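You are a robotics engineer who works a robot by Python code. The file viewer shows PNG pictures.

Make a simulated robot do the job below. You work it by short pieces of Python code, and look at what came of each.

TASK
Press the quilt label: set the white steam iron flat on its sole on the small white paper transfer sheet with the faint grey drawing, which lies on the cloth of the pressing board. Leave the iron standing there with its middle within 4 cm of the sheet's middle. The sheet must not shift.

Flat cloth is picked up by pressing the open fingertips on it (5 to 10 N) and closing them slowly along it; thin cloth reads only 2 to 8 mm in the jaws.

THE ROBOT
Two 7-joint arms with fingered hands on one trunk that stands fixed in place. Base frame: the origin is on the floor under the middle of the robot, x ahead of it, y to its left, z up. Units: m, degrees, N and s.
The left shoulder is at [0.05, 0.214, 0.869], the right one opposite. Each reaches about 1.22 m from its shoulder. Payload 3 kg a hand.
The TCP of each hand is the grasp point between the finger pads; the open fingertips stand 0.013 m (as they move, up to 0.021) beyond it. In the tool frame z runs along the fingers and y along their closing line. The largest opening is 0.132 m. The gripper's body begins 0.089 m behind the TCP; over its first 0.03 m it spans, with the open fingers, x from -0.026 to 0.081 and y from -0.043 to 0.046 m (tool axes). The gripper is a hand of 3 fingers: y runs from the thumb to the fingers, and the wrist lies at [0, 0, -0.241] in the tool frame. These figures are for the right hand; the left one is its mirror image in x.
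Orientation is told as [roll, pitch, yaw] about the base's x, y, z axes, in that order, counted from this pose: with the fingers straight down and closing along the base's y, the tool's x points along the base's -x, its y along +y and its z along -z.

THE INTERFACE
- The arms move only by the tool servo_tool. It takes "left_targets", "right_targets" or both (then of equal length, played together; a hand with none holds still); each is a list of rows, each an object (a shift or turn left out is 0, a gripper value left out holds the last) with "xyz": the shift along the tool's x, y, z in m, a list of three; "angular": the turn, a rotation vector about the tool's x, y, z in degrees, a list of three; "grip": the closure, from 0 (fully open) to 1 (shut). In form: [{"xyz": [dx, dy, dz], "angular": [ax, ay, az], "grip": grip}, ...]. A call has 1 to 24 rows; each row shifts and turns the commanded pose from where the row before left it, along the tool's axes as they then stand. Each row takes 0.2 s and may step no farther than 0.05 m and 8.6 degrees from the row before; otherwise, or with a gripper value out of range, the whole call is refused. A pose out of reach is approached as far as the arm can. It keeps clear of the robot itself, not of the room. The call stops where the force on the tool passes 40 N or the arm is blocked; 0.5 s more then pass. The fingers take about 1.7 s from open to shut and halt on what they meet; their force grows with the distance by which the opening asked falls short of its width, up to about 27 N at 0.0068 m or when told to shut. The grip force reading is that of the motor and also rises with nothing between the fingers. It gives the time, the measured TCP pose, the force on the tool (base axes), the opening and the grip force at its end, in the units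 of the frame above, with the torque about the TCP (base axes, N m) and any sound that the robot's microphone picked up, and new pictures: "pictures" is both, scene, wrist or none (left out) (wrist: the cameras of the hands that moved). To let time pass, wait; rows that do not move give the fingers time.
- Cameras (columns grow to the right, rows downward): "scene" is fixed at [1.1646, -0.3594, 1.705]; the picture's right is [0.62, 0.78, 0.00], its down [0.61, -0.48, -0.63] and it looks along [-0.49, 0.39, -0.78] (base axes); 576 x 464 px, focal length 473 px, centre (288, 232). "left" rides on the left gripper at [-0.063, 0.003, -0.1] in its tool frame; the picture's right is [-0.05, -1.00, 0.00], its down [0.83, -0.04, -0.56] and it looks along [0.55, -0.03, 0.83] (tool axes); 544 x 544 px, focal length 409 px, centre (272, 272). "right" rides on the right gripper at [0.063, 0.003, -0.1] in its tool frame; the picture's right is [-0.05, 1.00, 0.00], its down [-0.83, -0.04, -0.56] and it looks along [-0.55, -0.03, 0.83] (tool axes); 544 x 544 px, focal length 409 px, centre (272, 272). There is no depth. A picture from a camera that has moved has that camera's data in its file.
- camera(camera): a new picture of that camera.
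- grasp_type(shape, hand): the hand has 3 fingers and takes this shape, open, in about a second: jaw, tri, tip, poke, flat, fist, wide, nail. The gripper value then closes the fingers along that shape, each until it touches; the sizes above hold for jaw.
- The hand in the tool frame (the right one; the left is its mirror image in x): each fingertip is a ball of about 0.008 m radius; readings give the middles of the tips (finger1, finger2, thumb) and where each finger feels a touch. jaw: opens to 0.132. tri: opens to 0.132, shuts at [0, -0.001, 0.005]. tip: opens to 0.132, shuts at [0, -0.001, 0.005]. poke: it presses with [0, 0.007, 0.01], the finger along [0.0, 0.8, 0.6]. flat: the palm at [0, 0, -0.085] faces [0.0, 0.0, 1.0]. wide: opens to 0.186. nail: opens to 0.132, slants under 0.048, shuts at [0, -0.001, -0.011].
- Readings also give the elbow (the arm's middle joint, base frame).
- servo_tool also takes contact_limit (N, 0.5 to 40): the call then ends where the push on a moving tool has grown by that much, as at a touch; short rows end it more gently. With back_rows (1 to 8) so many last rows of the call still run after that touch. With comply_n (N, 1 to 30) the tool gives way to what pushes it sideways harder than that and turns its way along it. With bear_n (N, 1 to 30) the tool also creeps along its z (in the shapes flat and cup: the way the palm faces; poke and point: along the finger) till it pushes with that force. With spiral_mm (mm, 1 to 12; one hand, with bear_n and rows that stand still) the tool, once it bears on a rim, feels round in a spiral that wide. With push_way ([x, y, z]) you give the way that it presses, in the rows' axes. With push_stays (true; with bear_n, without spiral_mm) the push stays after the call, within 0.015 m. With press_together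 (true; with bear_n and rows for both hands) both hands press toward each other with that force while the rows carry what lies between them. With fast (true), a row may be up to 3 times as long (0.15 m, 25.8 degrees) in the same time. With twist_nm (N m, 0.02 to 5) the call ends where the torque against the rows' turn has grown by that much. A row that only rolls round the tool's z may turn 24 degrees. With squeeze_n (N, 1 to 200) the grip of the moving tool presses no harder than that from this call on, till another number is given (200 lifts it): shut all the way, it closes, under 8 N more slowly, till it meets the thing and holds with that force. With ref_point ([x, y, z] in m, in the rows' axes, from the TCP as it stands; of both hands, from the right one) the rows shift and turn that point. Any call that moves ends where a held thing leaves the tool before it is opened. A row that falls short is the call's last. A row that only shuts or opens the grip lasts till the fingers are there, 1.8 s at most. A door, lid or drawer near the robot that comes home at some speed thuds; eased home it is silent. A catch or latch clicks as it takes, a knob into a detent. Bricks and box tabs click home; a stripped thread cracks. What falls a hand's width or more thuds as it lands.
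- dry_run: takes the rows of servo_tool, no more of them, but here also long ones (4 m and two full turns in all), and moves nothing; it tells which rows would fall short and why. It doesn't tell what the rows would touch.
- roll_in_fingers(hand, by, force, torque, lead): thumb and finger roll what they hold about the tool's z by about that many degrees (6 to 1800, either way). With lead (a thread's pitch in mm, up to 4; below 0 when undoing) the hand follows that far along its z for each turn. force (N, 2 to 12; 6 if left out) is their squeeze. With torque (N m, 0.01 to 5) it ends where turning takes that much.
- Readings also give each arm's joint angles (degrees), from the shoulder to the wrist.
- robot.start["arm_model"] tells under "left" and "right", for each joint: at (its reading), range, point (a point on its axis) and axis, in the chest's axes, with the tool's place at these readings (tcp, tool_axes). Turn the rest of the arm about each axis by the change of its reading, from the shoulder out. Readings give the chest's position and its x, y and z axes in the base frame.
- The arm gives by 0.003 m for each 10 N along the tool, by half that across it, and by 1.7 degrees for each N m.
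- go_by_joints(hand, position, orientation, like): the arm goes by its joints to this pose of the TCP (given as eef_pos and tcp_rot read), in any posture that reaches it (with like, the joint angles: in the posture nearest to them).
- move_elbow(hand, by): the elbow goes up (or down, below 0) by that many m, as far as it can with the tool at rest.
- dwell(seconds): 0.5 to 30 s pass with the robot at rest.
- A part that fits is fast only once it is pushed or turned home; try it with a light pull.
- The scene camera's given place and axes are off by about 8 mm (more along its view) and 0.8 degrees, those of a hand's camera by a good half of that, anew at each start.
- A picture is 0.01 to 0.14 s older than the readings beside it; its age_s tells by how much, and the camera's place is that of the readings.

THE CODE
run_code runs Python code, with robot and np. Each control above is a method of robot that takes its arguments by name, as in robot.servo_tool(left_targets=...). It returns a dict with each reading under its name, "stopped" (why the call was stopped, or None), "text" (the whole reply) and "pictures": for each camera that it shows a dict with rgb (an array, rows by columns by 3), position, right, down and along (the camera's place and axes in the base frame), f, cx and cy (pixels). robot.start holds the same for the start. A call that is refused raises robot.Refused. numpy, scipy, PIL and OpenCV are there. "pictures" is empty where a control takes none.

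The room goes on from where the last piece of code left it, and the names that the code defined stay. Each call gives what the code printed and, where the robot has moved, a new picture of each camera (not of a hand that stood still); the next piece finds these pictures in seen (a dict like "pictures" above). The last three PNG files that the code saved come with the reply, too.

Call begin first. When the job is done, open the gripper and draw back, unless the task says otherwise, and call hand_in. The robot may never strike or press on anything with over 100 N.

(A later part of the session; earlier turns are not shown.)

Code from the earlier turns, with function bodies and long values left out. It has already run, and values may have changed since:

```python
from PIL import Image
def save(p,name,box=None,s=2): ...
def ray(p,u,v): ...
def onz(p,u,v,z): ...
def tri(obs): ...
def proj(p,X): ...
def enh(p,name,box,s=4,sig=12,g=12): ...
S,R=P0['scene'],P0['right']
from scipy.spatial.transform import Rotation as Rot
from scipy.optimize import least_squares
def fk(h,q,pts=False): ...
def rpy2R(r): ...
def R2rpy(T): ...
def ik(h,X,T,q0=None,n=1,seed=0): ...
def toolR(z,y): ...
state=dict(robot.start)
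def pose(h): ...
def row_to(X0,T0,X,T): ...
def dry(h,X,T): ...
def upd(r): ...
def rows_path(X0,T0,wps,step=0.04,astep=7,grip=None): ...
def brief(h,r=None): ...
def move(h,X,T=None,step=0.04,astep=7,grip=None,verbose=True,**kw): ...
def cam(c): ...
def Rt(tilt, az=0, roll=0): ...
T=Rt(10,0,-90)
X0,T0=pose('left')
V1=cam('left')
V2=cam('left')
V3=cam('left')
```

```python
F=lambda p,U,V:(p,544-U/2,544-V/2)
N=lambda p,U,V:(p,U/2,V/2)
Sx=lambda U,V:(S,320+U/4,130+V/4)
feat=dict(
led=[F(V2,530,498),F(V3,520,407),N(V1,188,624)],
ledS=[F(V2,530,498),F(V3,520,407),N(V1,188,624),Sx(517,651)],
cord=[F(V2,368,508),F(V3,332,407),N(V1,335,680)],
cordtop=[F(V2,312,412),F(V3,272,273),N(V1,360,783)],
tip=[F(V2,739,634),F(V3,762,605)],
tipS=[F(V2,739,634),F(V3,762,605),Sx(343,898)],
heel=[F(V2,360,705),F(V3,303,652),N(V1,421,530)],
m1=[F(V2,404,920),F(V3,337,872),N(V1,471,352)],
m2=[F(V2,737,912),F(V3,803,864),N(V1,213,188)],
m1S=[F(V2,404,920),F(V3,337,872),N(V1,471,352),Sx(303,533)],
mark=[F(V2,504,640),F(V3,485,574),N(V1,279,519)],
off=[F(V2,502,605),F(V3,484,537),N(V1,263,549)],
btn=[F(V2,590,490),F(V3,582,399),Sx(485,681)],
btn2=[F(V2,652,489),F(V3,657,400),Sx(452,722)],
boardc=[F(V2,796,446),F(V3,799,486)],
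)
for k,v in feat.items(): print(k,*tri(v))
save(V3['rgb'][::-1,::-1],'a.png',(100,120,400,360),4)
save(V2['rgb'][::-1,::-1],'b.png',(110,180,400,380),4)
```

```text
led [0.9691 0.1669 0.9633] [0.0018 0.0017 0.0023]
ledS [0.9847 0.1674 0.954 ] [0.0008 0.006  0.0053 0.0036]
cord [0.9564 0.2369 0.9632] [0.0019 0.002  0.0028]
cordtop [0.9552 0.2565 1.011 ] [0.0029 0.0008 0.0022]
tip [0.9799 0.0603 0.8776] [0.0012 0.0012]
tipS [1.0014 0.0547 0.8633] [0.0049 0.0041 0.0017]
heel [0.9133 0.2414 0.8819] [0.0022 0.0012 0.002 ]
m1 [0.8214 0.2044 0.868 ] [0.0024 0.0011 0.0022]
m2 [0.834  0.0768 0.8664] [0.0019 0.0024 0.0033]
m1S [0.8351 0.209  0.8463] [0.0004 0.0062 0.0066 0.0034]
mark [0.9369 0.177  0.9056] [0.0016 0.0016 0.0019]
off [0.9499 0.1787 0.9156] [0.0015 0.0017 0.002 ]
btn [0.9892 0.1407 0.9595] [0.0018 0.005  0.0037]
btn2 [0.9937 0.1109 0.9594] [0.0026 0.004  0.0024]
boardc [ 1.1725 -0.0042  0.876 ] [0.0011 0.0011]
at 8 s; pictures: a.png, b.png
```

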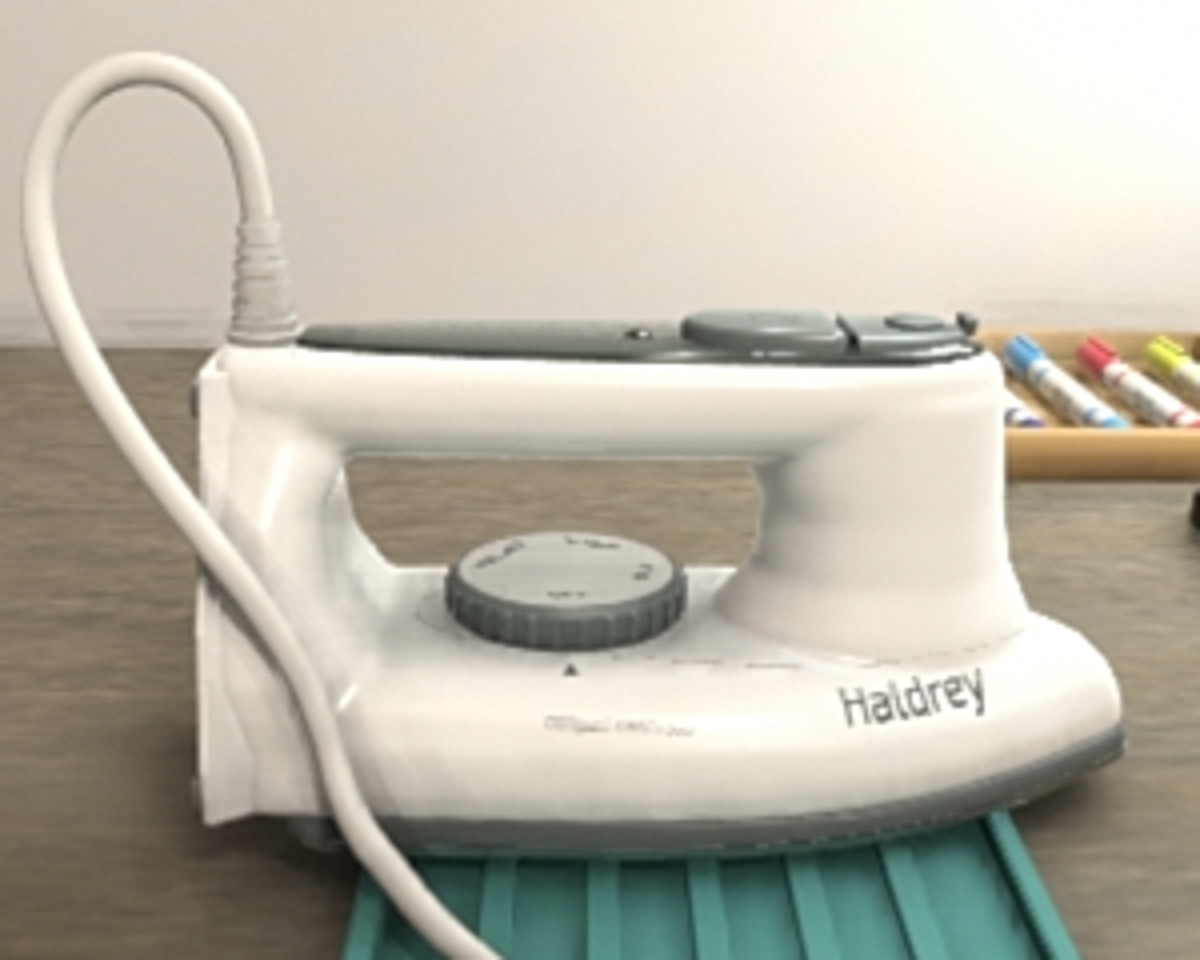

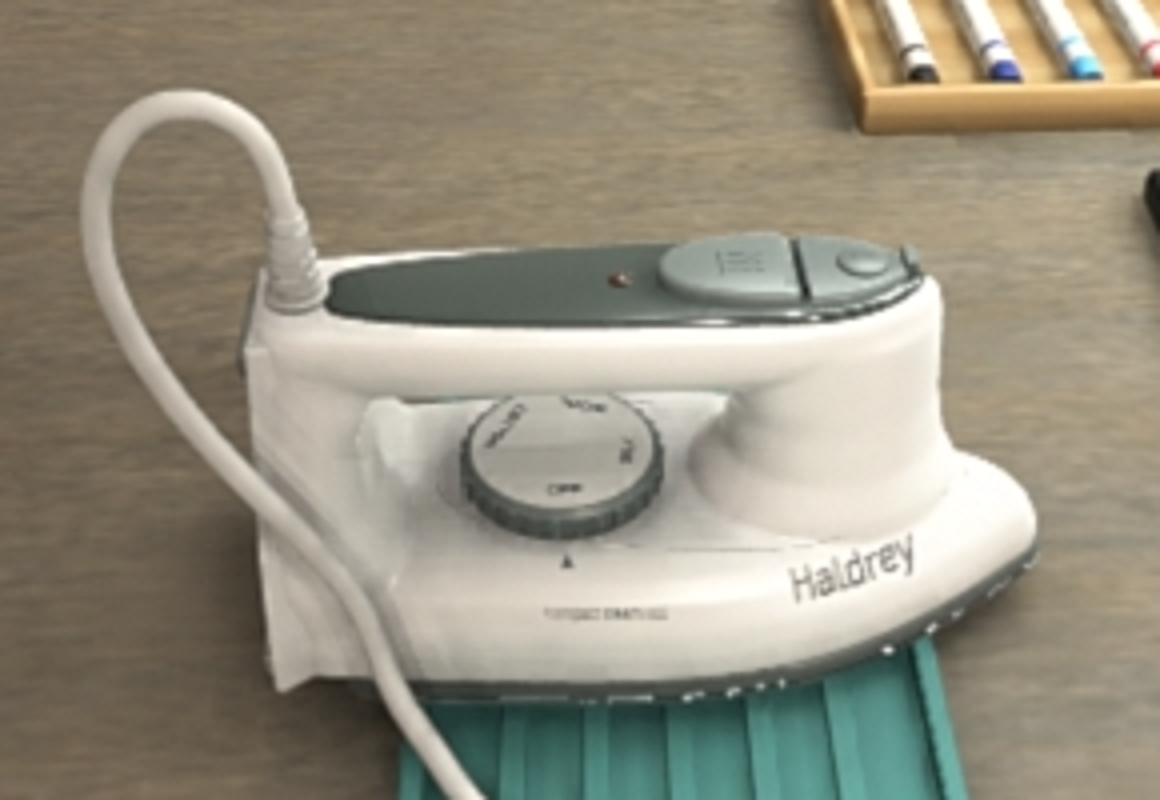

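```python
def dryp(h,wps):
    X0,T0=pose(h);rows=[]
    for X,T in wps:
        rows.append(row_to(X0,T0,X,T));X0,T0=np.array(X,float),T
    t=robot.dry_run(**{h+'_targets':rows})['text']
    return t.split('\n')[0]
import time
t0=time.time()
for h,X,azs in (('left',[0.975,0.175,0.95],(8,)),('left',[1.0,-0.14,0.96],(-20,)),('left',[0.985,-0.13,0.96],(-20,)),('left',[1.0,-0.14,1.01],(-20,)),('right',[0.975,0.175,0.95],(8,22)),('right',[0.975,0.175,1.0],(8,22)),('right',[1.0,-0.14,0.96],(4,))):
    for az in azs:
        for tilt in range(15,75,5):
            pre=np.array(X)+[-0.15,0,0.08]
            t=dryp(h,[(pre,Rt(max(tilt,30),az)),(X,Rt(tilt,az))])
            if t.startswith('every'):break
        print(h,X,az,'min tilt',tilt,t[:60],round(time.time()-t0))
```

```text
left [0.975, 0.175, 0.95] 8 min tilt 30 every row is in reach 2
left [1.0, -0.14, 0.96] -20 min tilt 50 every row is in reach 5
left [0.985, -0.13, 0.96] -20 min tilt 45 every row is in reach 9
left [1.0, -0.14, 1.01] -20 min tilt 55 every row is in reach 14
right [0.975, 0.175, 0.95] 8 min tilt 70 right hand would fall short: row 1, 2 (row 1: the arm would  24
right [0.975, 0.175, 0.95] 22 min tilt 70 right hand would fall short: row 1, 2 (row 1: the arm would  33
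right [0.975, 0.175, 1.0] 8 min tilt 70 right hand would fall short: row 1, 2 (row 1: the arm would  43
right [0.975, 0.175, 1.0] 22 min tilt 70 right hand would fall short: row 1, 2 (row 1: the arm would  50
right [1.0, -0.14, 0.96] 4 min tilt 35 every row is in reach 52
at 8 s; pictures: scene
```

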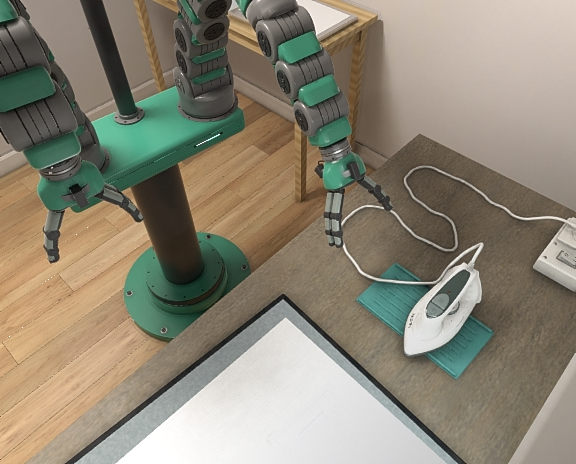

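```python
W=[([0.78,0.12,1.12],Rt(35,0,60)),([0.92,0.02,1.08],Rt(42,0,0)),([0.93,0.15,1.12],Rt(45,0,-90))]
print(dryp('left',W))
move('left',*W[0]);V4=cam('left')
move('left',*W[1]);V5=cam('left');save(V5,'a.png',None,2)
move('left',[0.90,0.08,1.13],Rt(45,0,-45));V6=cam('left');save(V6,'b.png',None,2)
move('left',*W[2]);V7=cam('left');save(V7,'c.png',None,2)
```

```text
every row is in reach
left t 9.7 pos [0.7804, 0.1189, 1.1187] rot [19.3, 29.4, -144.5] F [-0.3, -0.3, -0.3] M [0.0, -0.01, -0.01] gap 0.1318 gf 0.1 q [-1.6, 8.9, -6.0, 17.1, 6.4, 16.7, -51.8] stopped None
left t 12.1 pos [0.92, 0.0196, 1.0804] rot [41.9, 0.0, -90.3] F [-0.6, 0.0, -1.0] M [0.04, 0.03, 0.01] gap 0.1318 gf 0.1 q [5.2, 17.8, -13.9, 6.3, 0.9, 19.4, 23.2] stopped None
left t 14.0 pos [0.8988, 0.0791, 1.1282] rot [35.4, -30.0, -54.8] F [-0.6, -1.0, -0.3] M [-0.02, -0.01, 0.02] gap 0.1318 gf 0.0 q [3.1, 14.0, -10.1, 10.9, 4.1, 16.1, 60.4] stopped None
left t 15.9 pos [0.93, 0.1516, 1.1201] rot [-0.2, -45.1, 0.2] F [0.8, 0.3, 0.1] M [0.03, -0.01, 0.01] gap 0.1318 gf 0.0 q [4.9, 15.5, -6.9, 9.6, 3.9, 16.4, 97.8] stopped None
at 16 s; pictures: scene, left, a.png, b.png, c.png
```

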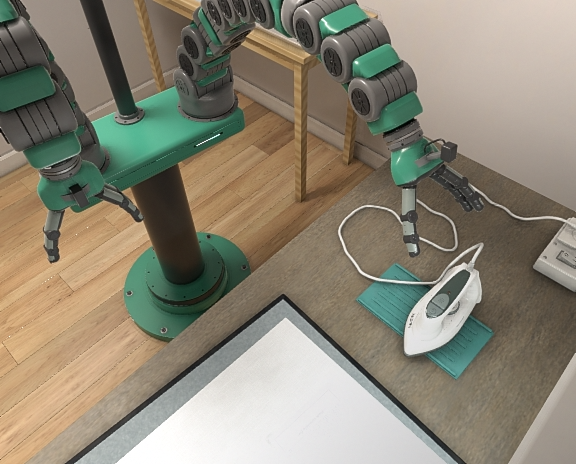

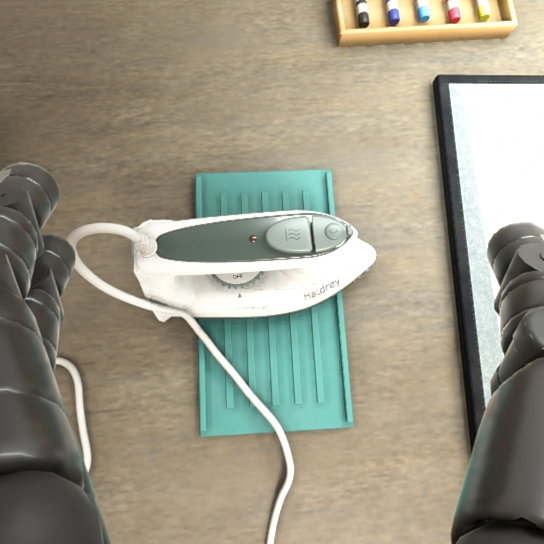

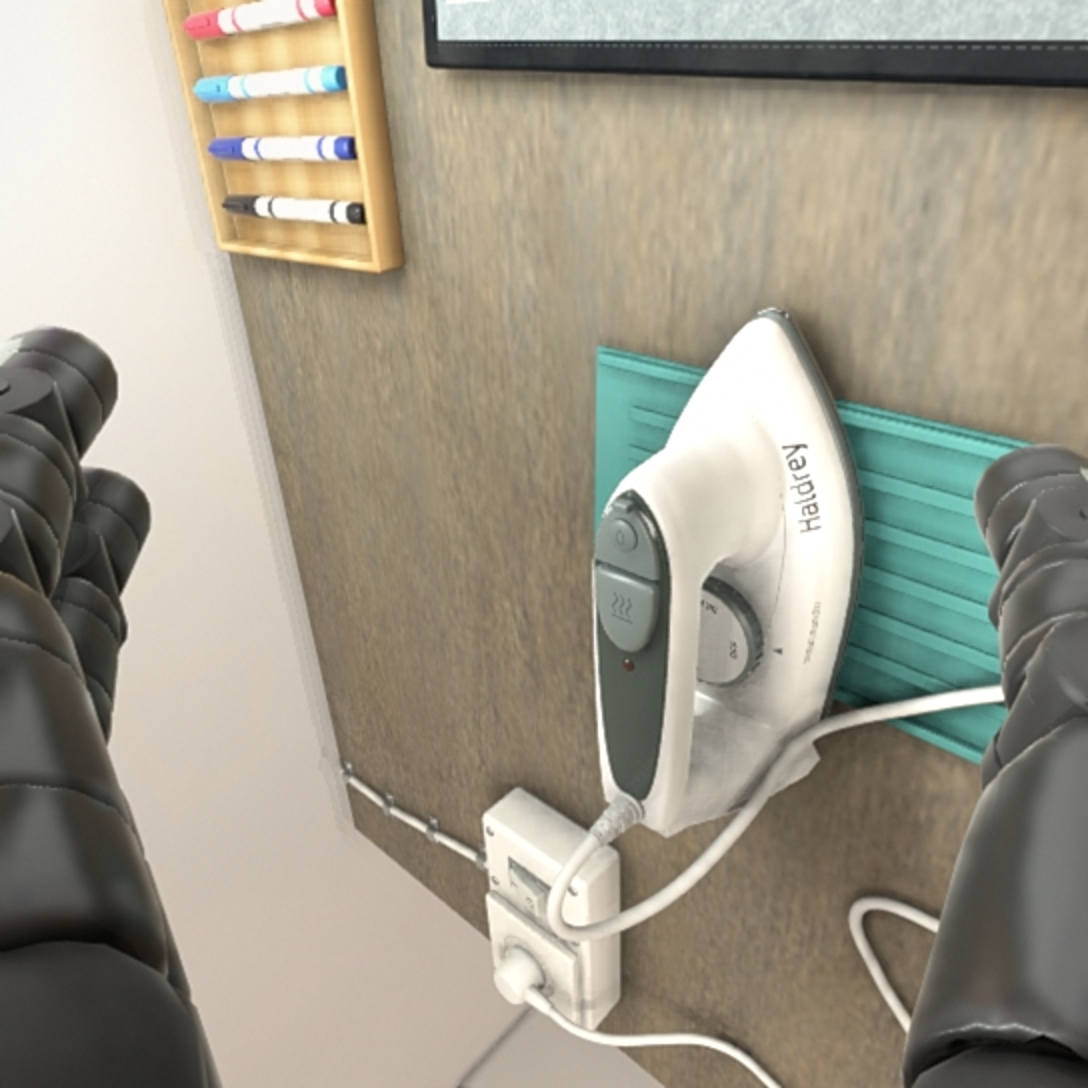

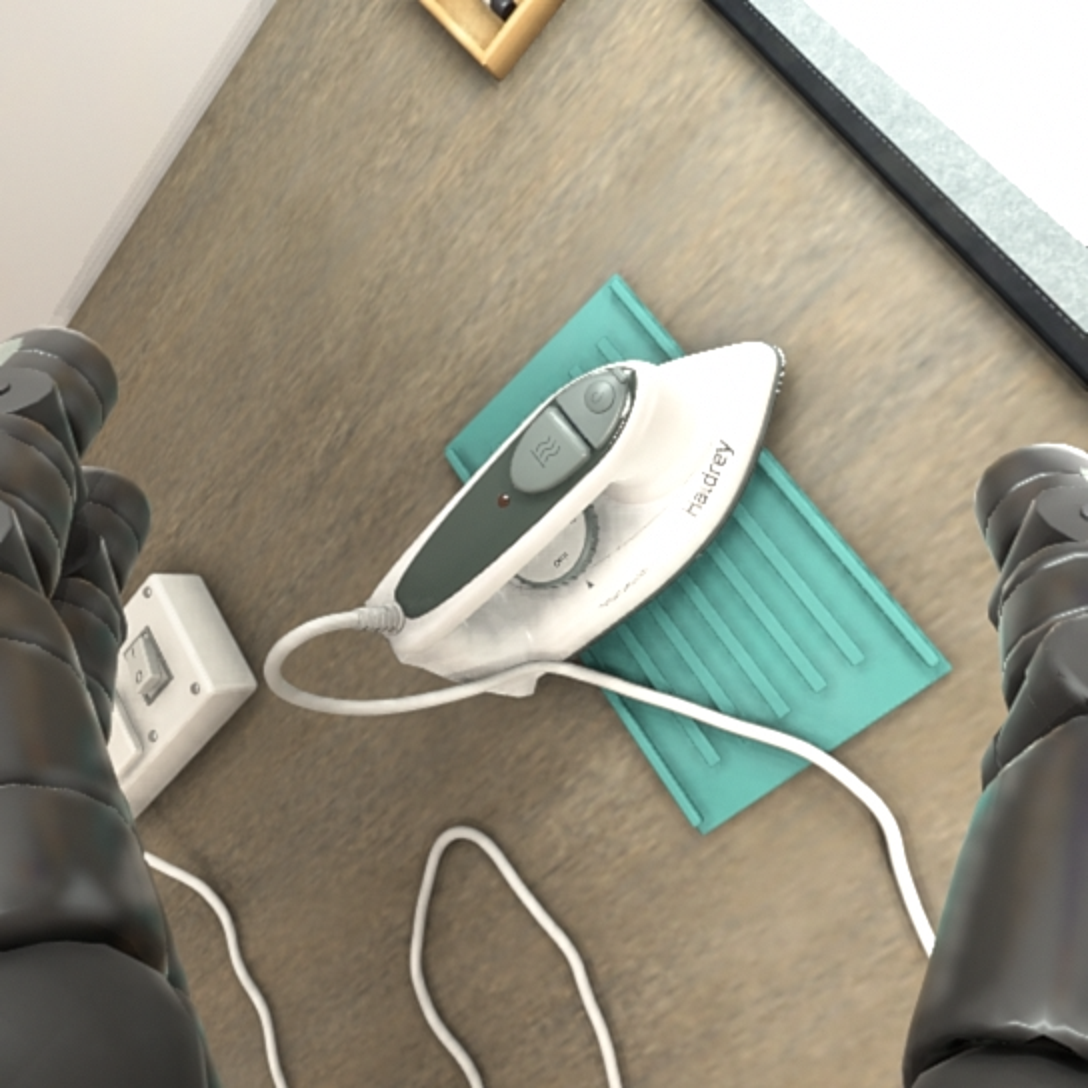

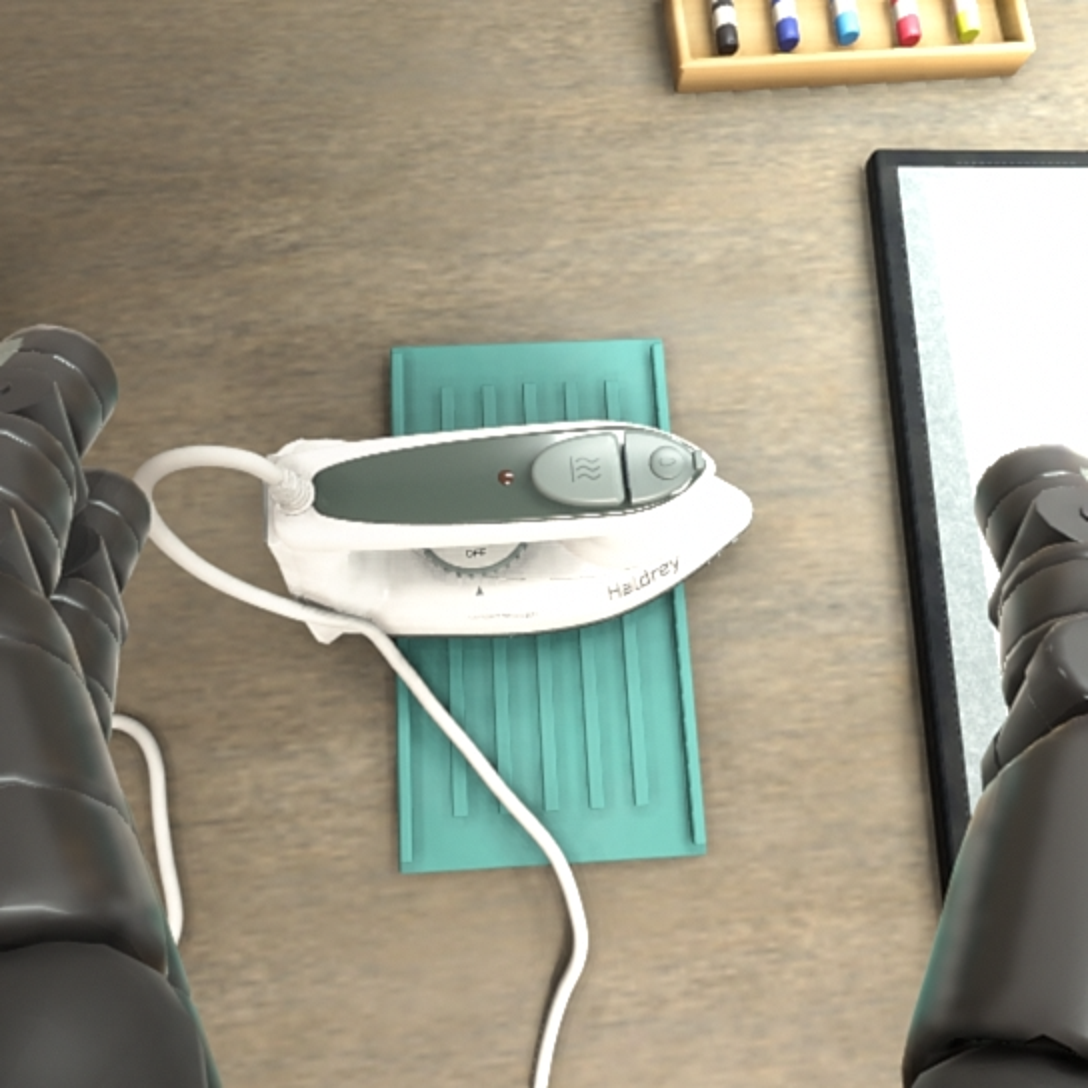

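```python
obs=dict(
led=[F(V2,530,498),F(V3,520,407),N(V1,188,624),N(V5,628,664),N(V6,504,501),N(V7,506,478),Sx(517,651)],
m1=[F(V2,404,920),F(V3,337,872),N(V1,471,352),N(V6,704,834),N(V7,401,872),Sx(303,533)],
m2=[F(V2,737,912),F(V3,803,864),N(V1,213,188),N(V6,951,668),N(V7,706,853),Sx(145,680)],
m3=[N(V5,598,347),N(V6,616,274),N(V7,661,339),Sx(546,995)],
m4=[N(V6,444,450),N(V7,391,348),Sx(695,812)],
mark=[F(V2,504,640),F(V3,485,574),N(V1,279,519),N(V5,778,651),N(V6,590,583),N(V7,480,591)],
off=[F(V2,502,605),F(V3,484,537),N(V1,263,549),N(V5,733,650),N(V6,560,559),N(V7,476,553)],
btn=[F(V2,590,490),N(V5,621,607),N(V6,546,451),N(V7,586,469),Sx(485,681)],
btn2=[F(V2,652,489),N(V5,620,537),N(V6,598,396),N(V7,666,462),Sx(452,722)],
heel=[F(V2,360,705),F(V3,303,652),N(V1,421,530),N(V5,819,760),N(V6,533,695),N(V7,327,644)],
tip=[F(V2,739,634),F(V3,762,605),N(V5,772,311),N(V6,781,351),Sx(343,898)],
cord=[F(V2,368,508),F(V3,332,407),N(V1,337,680),N(V5,627,808),N(V6,393,617),N(V7,297,495)],
screw=[N(V1,557,804),N(V5,573,890),N(V6,195,688),Sx(900,509)],
screw2=[N(V1,501,858),N(V5,489,831),N(V6,147,592)],
screw3=[N(V1,618,829),N(V6,152,736),Sx(941,455)],
)
def corr(p,e):
    Rm=np.c_[p['right'],p['down'],p['along']]
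    R2=Rm@Rot.from_rotvec(e[3:6]).as_matrix()
    q=dict(p);q['position']=p['position']+Rm@e[:3];q['right'],q['down'],q['along']=R2.T
    return q
def kind(p): return 'scene' if p['f']>450 else p.get('cam','left')
def BA(obs,kinds=('left','scene')):
    names=list(obs);X0=np.array([tri(obs[n])[0] for n in names]);K=len(kinds)
    def f(x):
        E={k:x[6*i:6*i+6] for i,k in enumerate(kinds)};P=x[6*K:].reshape(-1,3);r=[]
        for n,X in zip(names,P):
            for p,u,v in obs[n]: r+=list(proj(corr(p,E[kind(p)]),X)-[u,v])
        for k in kinds:
            s=1 if k=='scene' else 0.55
            r+=list(E[k][:3]/(0.007*s))+list(E[k][3:]/(0.012*s))
        return np.array(r)
    r=least_squares(f,np.r_[np.zeros(6*K),X0.ravel()],loss='soft_l1',x_scale=0.01)
    E={k:r.x[6*i:6*i+6] for i,k in enumerate(kinds)};P=dict(zip(names,r.x[6*K:].reshape(-1,3)))
    for k in kinds:print(k,E[k][:3],np.degrees(E[k][3:]))
    for n in names:print(n,P[n],np.round([np.linalg.norm(proj(corr(p,E[kind(p)]),P[n])-[u,v]) for p,u,v in obs[n]],1))
    return E,P
E,P=BA(obs)
```

```text
left [-0.0026  0.0022 -0.0036] [-0.1512 -0.2282 -0.4092]
scene [ 0.002  -0.0023 -0.0064] [ 0.7694 -0.4872  0.6135]
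led [0.9774 0.1642 0.9634] [0.7 2.8 1.  1.7 0.5 1.4 0.7]
m1 [0.8272 0.2026 0.8634] [1.4 2.6 1.  1.9 0.6 0.9]
m2 [0.8403 0.0706 0.8633] [1.  2.6 1.3 1.4 0.7 1. ]
m3 [1.0818 0.0945 0.8616] [1.2 0.6 0.7 0.7]
m4 [1.068  0.2275 0.8618] [0.2 0.3 0.3]
mark [0.9454 0.174  0.9033] [0.8 2.9 0.1 1.3 0.6 0.8]
off [0.9596 0.1762 0.9134] [0.9 2.7 0.8 1.2 0.2 0.7]
btn [0.9813 0.137  0.9668] [0.8 1.3 0.5 1.1 0.8]
btn2 [0.9857 0.1088 0.9664] [1.2 0.8 0.3 1.7 0.7]
heel [0.922  0.2404 0.8781] [0.6 2.8 0.7 1.2 1.2 0.5]
tip [0.9917 0.0517 0.8745] [2.1 2.8 1.7 2.  0.5]
cord [0.9671 0.2367 0.9624] [1.1 3.9 2.6 1.3 0.8 0.5]
screw [1.0329 0.4327 0.9002] [0.5 0.2 0.5 0.3]
screw2 [1.1077 0.4427 0.9007] [0.7 0.7 1.1]
screw3 [1.0261 0.4824 0.9005] [0.4 0.5 0.3]
at 16 s; pictures: none, as the robot has not moved
```

```python
obs2={k:[o for o in v if o[0] is not V3] for k,v in obs.items()}
E,P=BA(obs2)
for n in obs:
    for p,u,v in obs[n]:
        if p is V3: print(n,proj(corr(p,E['left']),P[n])-[u,v])
```

```text
left [-0.0017  0.0022 -0.0029] [ 0.1261 -0.2665 -0.8474]
scene [ 0.0013 -0.0039 -0.0141] [ 0.4362 -0.5587  0.4581]
led [0.9799 0.1646 0.9589] [0.8 0.2 0.5 0.3 0.2 0.6]
m1 [0.8281 0.2016 0.858 ] [0.6 0.3 1.2 0.2 1.1]
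m2 [0.8422 0.0681 0.857 ] [0.5 0.5 0.8 0.4 0.7]
m3 [1.0862 0.0942 0.8574] [0.5 0.3 0.5 0.6]
m4 [1.0718 0.2286 0.8571] [0.  0.2 0.3]
mark [0.9477 0.174  0.898 ] [0.3 0.6 0.7 0.2 0.2]
off [0.9619 0.1764 0.9081] [0.3 0.1 0.1 0.6 0. ]
btn [0.9836 0.137  0.9633] [0.3 0.4 0.4 0.2 0.7]
btn2 [0.988  0.1087 0.9632] [0.6 0.3 0.3 0.5 0.7]
heel [0.9238 0.241  0.8718] [0.3 0.3 0.3 0.7 0.1]
tip [0.9949 0.0506 0.8681] [1.1 1.7 0.7 0.7]
cord [0.9691 0.2379 0.9571] [0.7 1.8 2.  0.2 0.9]
screw [1.0356 0.4374 0.8933] [0.2 0.4 0.2 0.4]
screw2 [1.1119 0.4485 0.8934] [0.1 0.7 0.5]
screw3 [1.0283 0.4877 0.8935] [0.3 0.1 0.3]
led [-2.6672 -4.6437]
m1 [-5.0732 -4.0971]
m2 [-4.1333 -6.4577]
mark [-3.0118 -4.6693]
off [-2.6441 -4.6658]
heel [-3.3029 -4.2787]
tip [-1.9381 -5.7939]
cord [-3.9649 -4.7748]
at 16 s; pictures: none, as the robot has not moved
```

```python
def still(h,grip=None,n=2):
    row={'xyz':[0,0,0]}
    if grip is not None: row['grip']=grip
    return upd(robot.servo_tool(**{h+'_targets':[row]*n}))
def look(c='left'):
    upd(robot.dwell(seconds=0.6));p=dict(cam(c));p['cam']=c
    if c!='scene': p['X'],p['T']=pose(c)
    return p
V7b=look()
W=[([0.88,0.0,1.14],Rt(55,-30,-90))]
print(dryp('left',W))
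move('left',*W[0])
V8=look();save(V8,'c.png',None,2)
ims=[];prof=[]
for g in (0.6,0.8):
    still('left',g,1);s=look('scene');brief('left');print(state['left_fingertips'])
    X,T=pose('left');prof.append((s,X,T))
    c=proj(corr(s,E['scene']),X);print(c)
    box=(int(c[0]-70),int(c[1]-130),int(c[0]+70),int(c[1]+30))
    ims.append(np.array(Image.fromarray(s['rgb']).crop(box)))
save(np.hstack(ims),'a.png',None,5)
```

```text
every row is in reach
left t 18.0 pos [0.8788, -0.0026, 1.1402] rot [0.4, -55.4, -30.3] F [-0.7, 0.6, -0.2] M [0.02, 0.0, -0.04] gap 0.1318 gf 0.1 q [-16.9, 12.3, 6.6, 15.5, 20.8, 10.3, 50.9] stopped None
left t 21.2 pos [0.8792, -0.0023, 1.1403] rot [0.3, -55.3, -30.2] F [0.1, -1.3, -0.6] M [-0.02, 0.03, 0.03] gap 0.0519 gf 0.1 q [-16.9, 12.3, 6.6, 15.4, 20.8, 10.4, 50.9] stopped None
[[-0.0119, 0.0345, 0.0053], [0.0114, 0.034, 0.0063], [-0.0004, -0.0358, 0.004]]
[357.2669 244.0014]
left t 22.9 pos [0.8792, -0.0023, 1.1403] rot [0.3, -55.3, -30.2] F [0.1, 0.2, 0.6] M [0.03, -0.02, 0.02] gap 0.0269 gf 0.1 q [-16.9, 12.3, 6.6, 15.4, 20.8, 10.4, 50.9] stopped None
[[-0.0128, 0.021, 0.0046], [0.0123, 0.0208, 0.0048], [-0.0001, -0.0217, 0.0043]]
[357.2669 244.0014]
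at 23 s; pictures: scene, left, c.png, a.png
```

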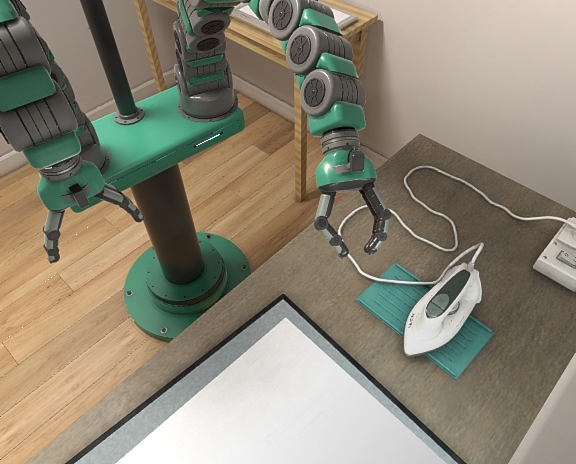

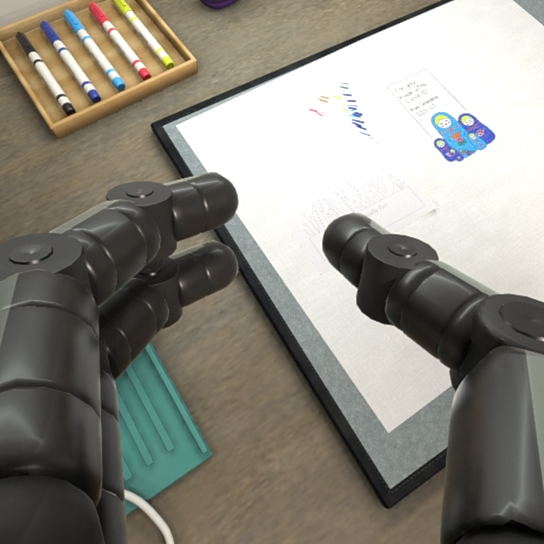

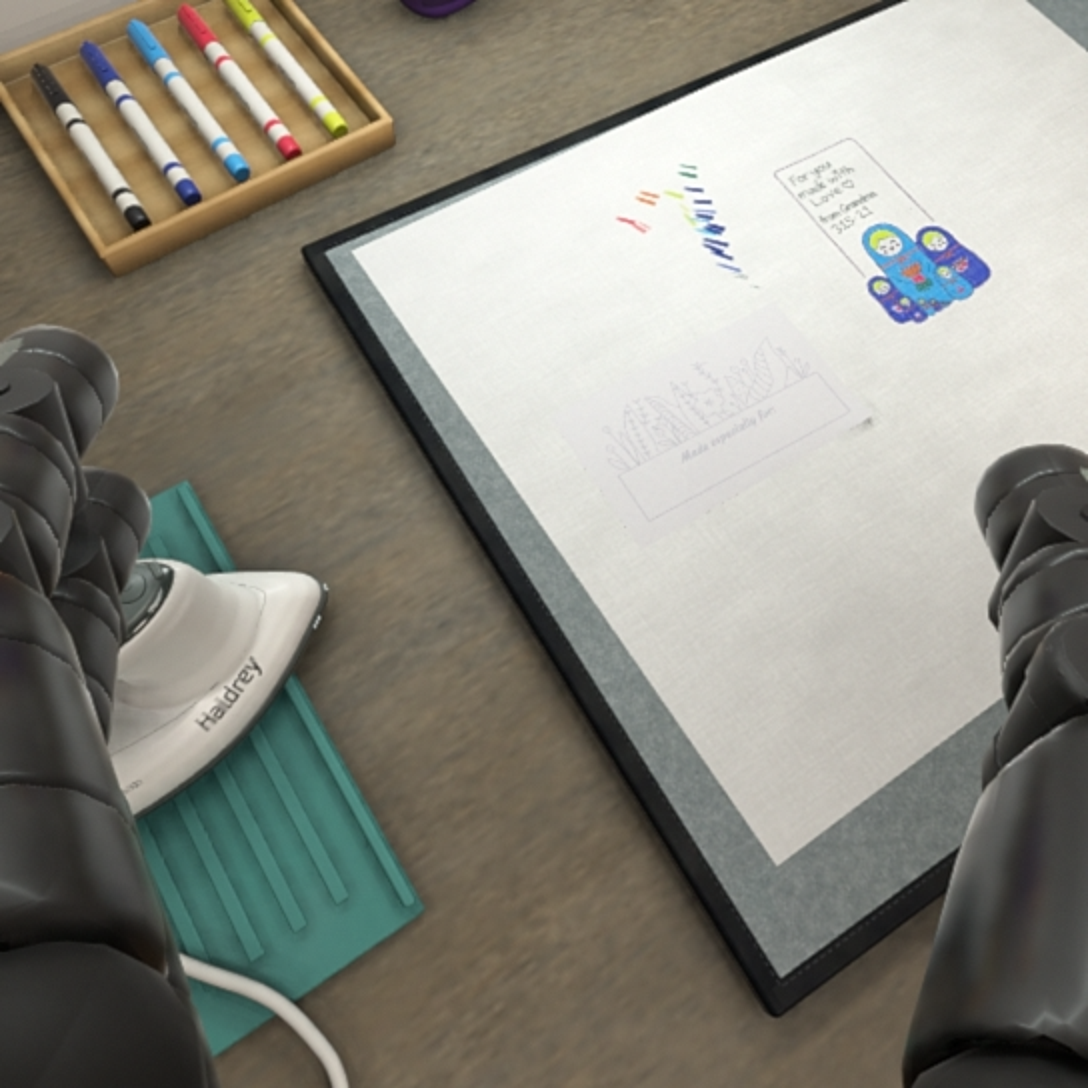

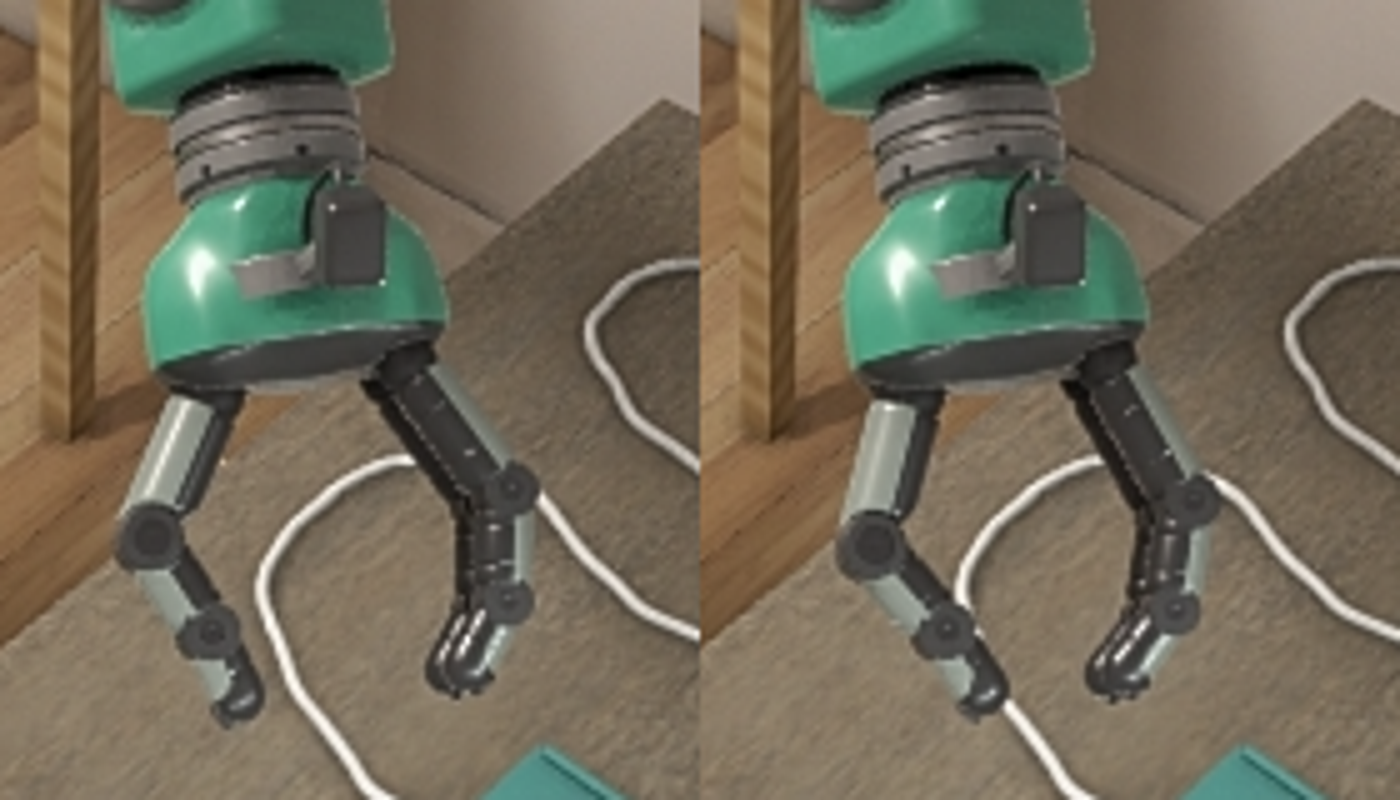

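```python
still('left',0.0,1)
W=[([0.94,-0.08,1.05],Rt(55,-20,-90))]
print(dryp('left',W))
move('left',*W[0])
V9=look();save(V9,'a.png',None,2)
enh(V9,'b.png',(0,0,544,544),2,sig=15,g=6)
enh(V8,'c.png',(240,120,470,300),5,sig=15,g=8)
```

```text
every row is in reach
left t 25.8 pos [0.9403, -0.0804, 1.0509] rot [-0.2, -54.8, -20.1] F [0.7, 0.2, -0.2] M [-0.01, 0.01, 0.0] gap 0.132 gf 0.0 q [-8.4, 17.4, -6.7, 12.0, 13.8, 8.2, 83.4] stopped None
at 26 s; pictures: scene, left, a.png, b.png, c.png
```

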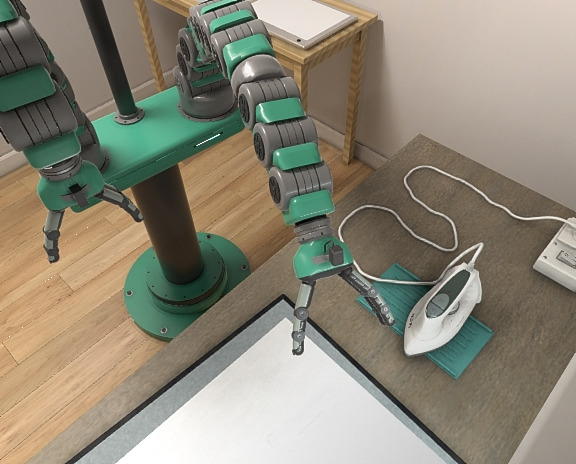

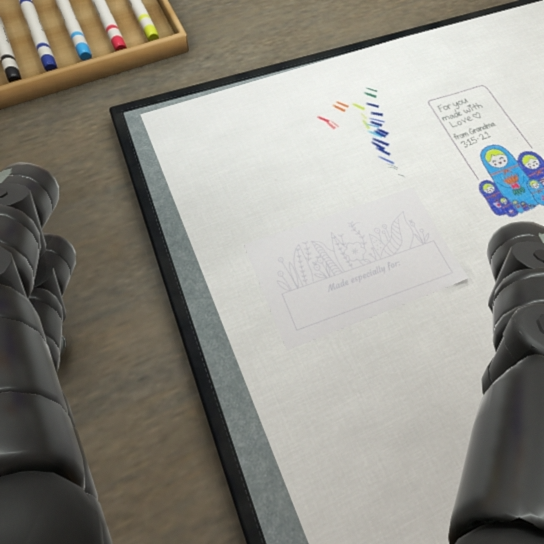

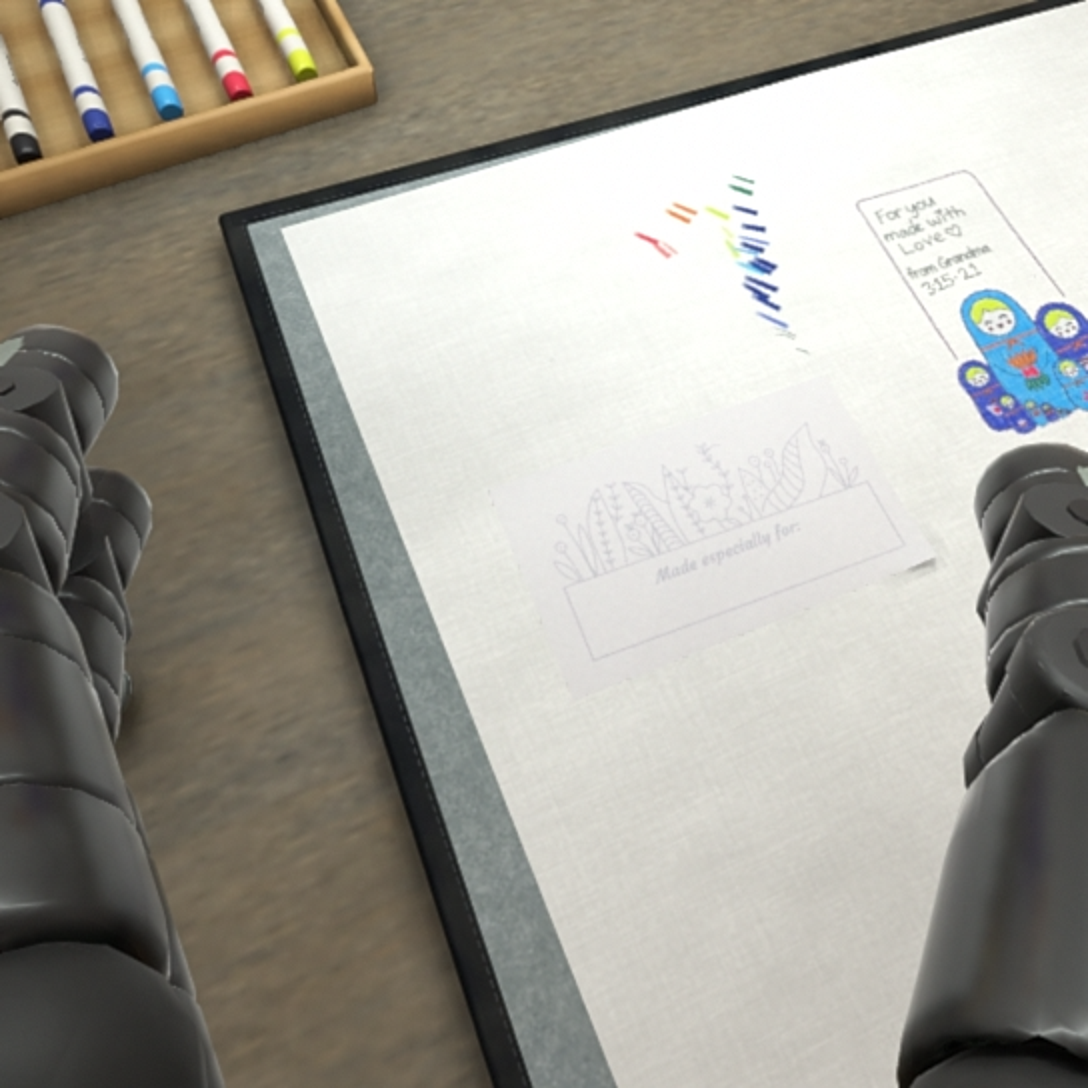

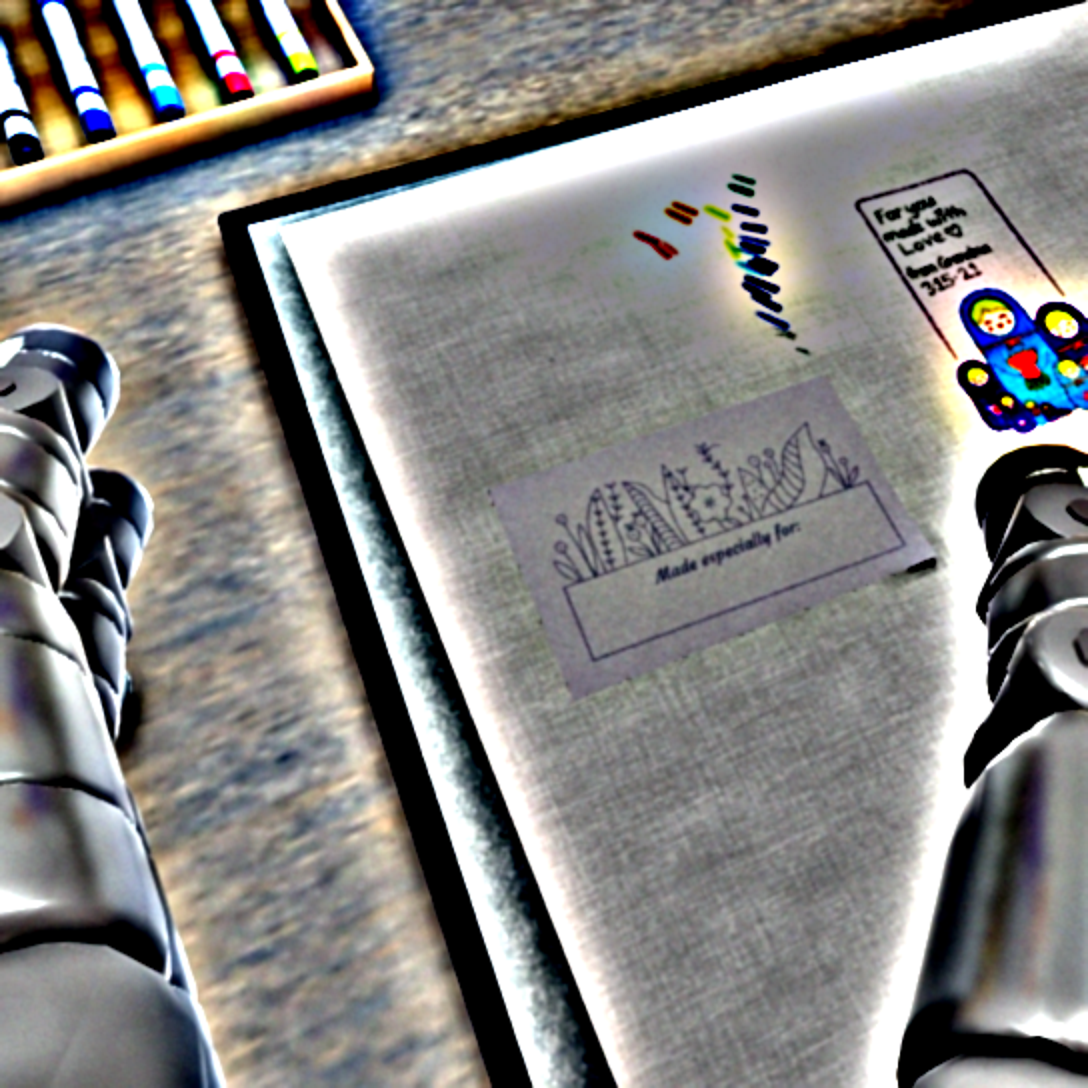

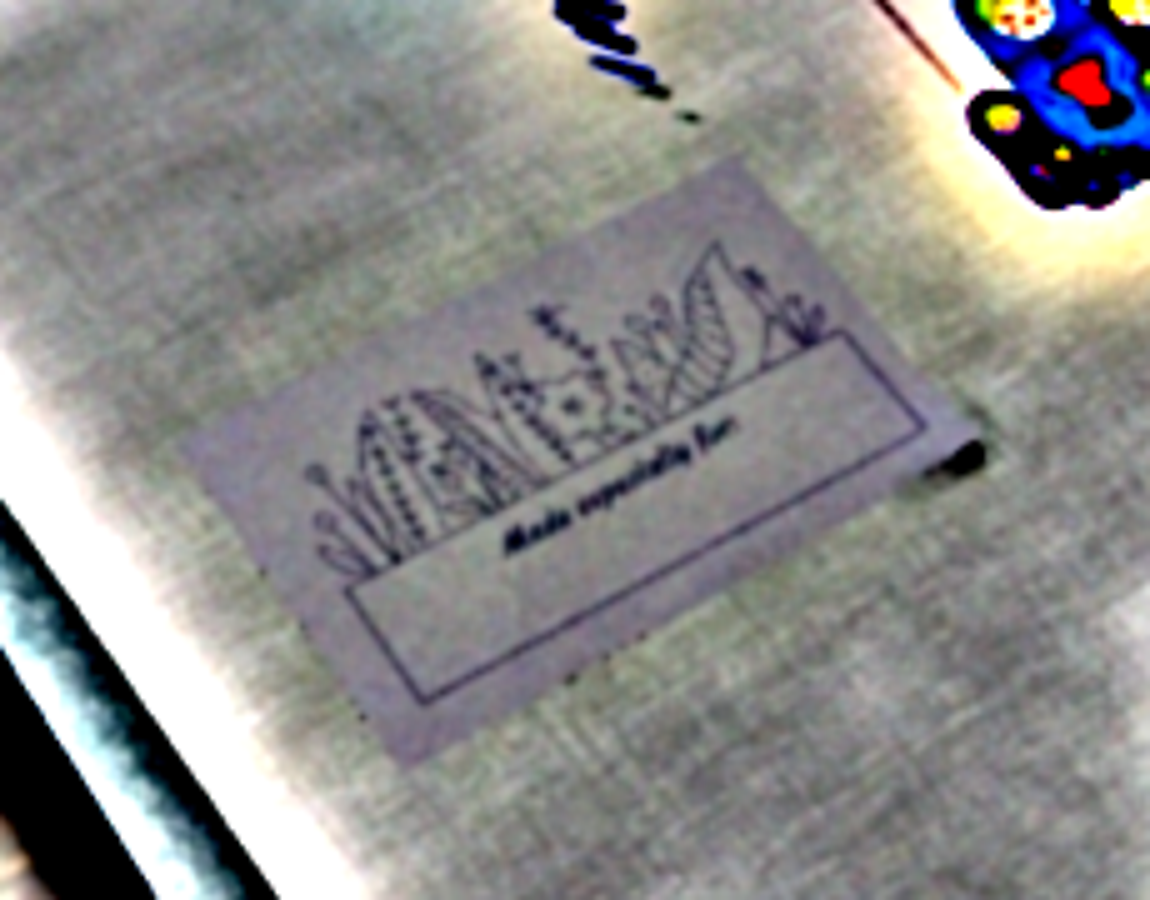

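```python
R['cam']='right'
E8=lambda U,V:(V8,240+U/5,120+V/5)
obs2['m2'].append(N(V8,424,910));obs2['m3'].append(N(V8,188,480))
obs2.update(
fA=[N(V9,594,660),E8(426,703),(S,329,390),(R,436.5,421)],
fB=[N(V9,904,544),E8(925,428),(S,275.5,438.5),(R,335.5,427)],
fC=[N(V9,565,587),E8(347,591),(R,434,434.5)],
fD=[N(V9,867,481),E8(843,331),(R,336.5,440)],
sA=[N(V9,572,701),E8(407,769),(R,446,415)],
sC=[N(V9,490,490),E8(177,441),(R,438,454)],
sD=[N(V9,828,375),E8(733,154),(R,331,460)],
sB=[N(V9,937,560),E8(985,440),(R,329,423)],
dot=[N(V9,803,351),E8(688,117),(R,333,466.3)],
clothN=[N(V8,780,866),(S,285.5,317.5)],
clothF=[N(V8,353,251),N(V9,283,229),(R,455,508)],
)
E,P=BA(obs2,('left','scene','right'))
SC=(P['sA']+P['sD']+P['sB']+P['sC'])/4;print('sheet',SC,(P['sA']+P['sD'])/2)
```

```text
left [-0.0004  0.002  -0.0036] [-0.043  -0.4849 -0.5454]
scene [ 0.0006 -0.004  -0.0135] [ 0.6822 -0.5137  0.8058]
right [-0.0001 -0.0008 -0.0009] [ 0.1031 -0.0909 -0.2098]
led [0.9786 0.1641 0.9608] [1.  0.6 0.6 0.5 0.5 0.3]
m1 [0.8274 0.202  0.8611] [0.8 0.7 1.5 0.5 0.7]
m2 [0.8406 0.0691 0.8594] [1.  0.4 0.4 0.9 0.2 1.4]
m3 [1.0836 0.0936 0.8599] [0.4 0.6 1.2 0.6 2.2]
m4 [1.0699 0.2279 0.8597] [0.2 0.3 0.6]
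mark [0.9465 0.1738 0.9003] [0.4 0.3 0.7 0.3 0.4]
off [0.9607 0.1761 0.9105] [0.1 0.4 0.2 0.4 0.2]
btn [0.9822 0.1367 0.965 ] [0.6 0.6 0.3 0.4 0.9]
btn2 [0.9865 0.1084 0.9648] [0.5 0.3 0.1 0.7 0.8]
heel [0.9229 0.2407 0.8748] [0.5 0.4 0.4 1.  0.3]
tip [0.9926 0.0509 0.8706] [0.8 1.9 0.7 0.5]
cord [0.9682 0.2372 0.9594] [0.8 1.9 1.9 0.2 1. ]
screw [1.0345 0.4347 0.8977] [0.4 0.2 0.5 0.3]
screw2 [1.1093 0.4442 0.8987] [0.1 0.8 0.6]
screw3 [1.0276 0.4847 0.8979] [0.6 0.6 0.4]
fA [ 0.9503 -0.1079  0.8749] [0.2 0.6 1.2 0.4]
fB [ 0.957  -0.2361  0.8752] [0.4 0.7 0.1 0. ]
fC [ 0.9789 -0.1064  0.8752] [0.4 0.3 0.3]
fD [ 0.9851 -0.234   0.8754] [0.4 0.7 0.2]
sA [ 0.9389 -0.0966  0.8749] [1.4 1.  0.9]
sC [ 1.0257 -0.0918  0.8735] [0.4 0.4 0.3]
sD [ 1.0349 -0.2401  0.8739] [0.6 0.7 0.9]
sB [ 0.9475 -0.2449  0.876 ] [0.6 1.1 0.1]
dot [ 1.0488 -0.2358  0.8738] [0.5 0.4 0.2]
clothN [ 0.784 -0.077  0.873] [0.2 0.6]
clothF [ 1.1702 -0.0411  0.8751] [0.8 0.7 0.3]
sheet [ 0.9868 -0.1684  0.8746] [ 0.9869 -0.1684  0.8744]
at 26 s; pictures: none, as the robot has not moved
```

```python
for roll,mid in ((-180,-135),(180,0)):
  for tilt in (55,60):
    for az in (-20,-8):
        out=[]
        for X in ([1.0,-0.14,0.955],[1.0,-0.14,1.0],[1.015,-0.14,0.96]):
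            W=[([0.85,0.1,1.08],Rt(tilt,0,mid))]
            if roll==180: W.append(([0.85,0.1,1.08],Rt(tilt,0,90)))
            W+=[([0.9,0.17,1.0],Rt(tilt,8,roll)),([0.98,0.17,0.947],Rt(tilt,8,roll)),([0.98,0.17,1.0],Rt(tilt,8,roll)),(X,Rt(tilt,az,roll))]
            out.append(dryp('left',W)[:130])
        print(roll,tilt,az,out)
```

```text
-180 55 -20 ['left hand would fall short: row 2, 3, 4, 5 (row 2: joint 7 at its end (1 is at the shoulder); short by 0.025 m and 10.0 degrees; a', 'left hand would fall short: row 2, 3, 4, 5 (row 2: joint 7 at its end (1 is at the shoulder); short by 0.025 m and 10.0 degrees; a', 'left hand would fall short: row 2, 3, 4, 5 (row 2: joint 7 at its end (1 is at the shoulder); short by 0.025 m and 10.0 degrees; a']
-180 55 -8 ['left hand would fall short: row 2, 3, 4, 5 (row 2: joint 7 at its end (1 is at the shoulder); short by 0.025 m and 10.0 degrees; a', 'left hand would fall short: row 2, 3, 4, 5 (row 2: joint 7 at its end (1 is at the shoulder); short by 0.025 m and 10.0 degrees; a', 'left hand would fall short: row 2, 3, 4, 5 (row 2: joint 7 at its end (1 is at the shoulder); short by 0.025 m and 10.0 degrees; a']
-180 60 -20 ['left hand would fall short: row 5 (row 5: joint 5 at its end (1 is at the shoulder); short by 0.064 m and 6.0 degrees; another pos', 'left hand would fall short: row 5 (row 5: joint 5 at its end (1 is at the shoulder); short by 0.075 m and 7.0 degrees; another pos', 'left hand would fall short: row 5 (row 5: joint 5 at its end (1 is at the shoulder); short by 0.083 m and 7.0 degrees; another pos']
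-180 60 -8 ['every row is in reach', 'every row is in reach', 'every row is in reach']
180 55 -20 ['every row is in reach', 'every row is in reach', 'every row is in reach']
180 55 -8 ['every row is in reach', 'every row is in reach', 'every row is in reach']
180 60 -20 ['every row is in reach', 'every row is in reach', 'every row is in reach']
180 60 -8 ['every row is in reach', 'every row is in reach', 'every row is in reach']
at 26 s; pictures: scene
```

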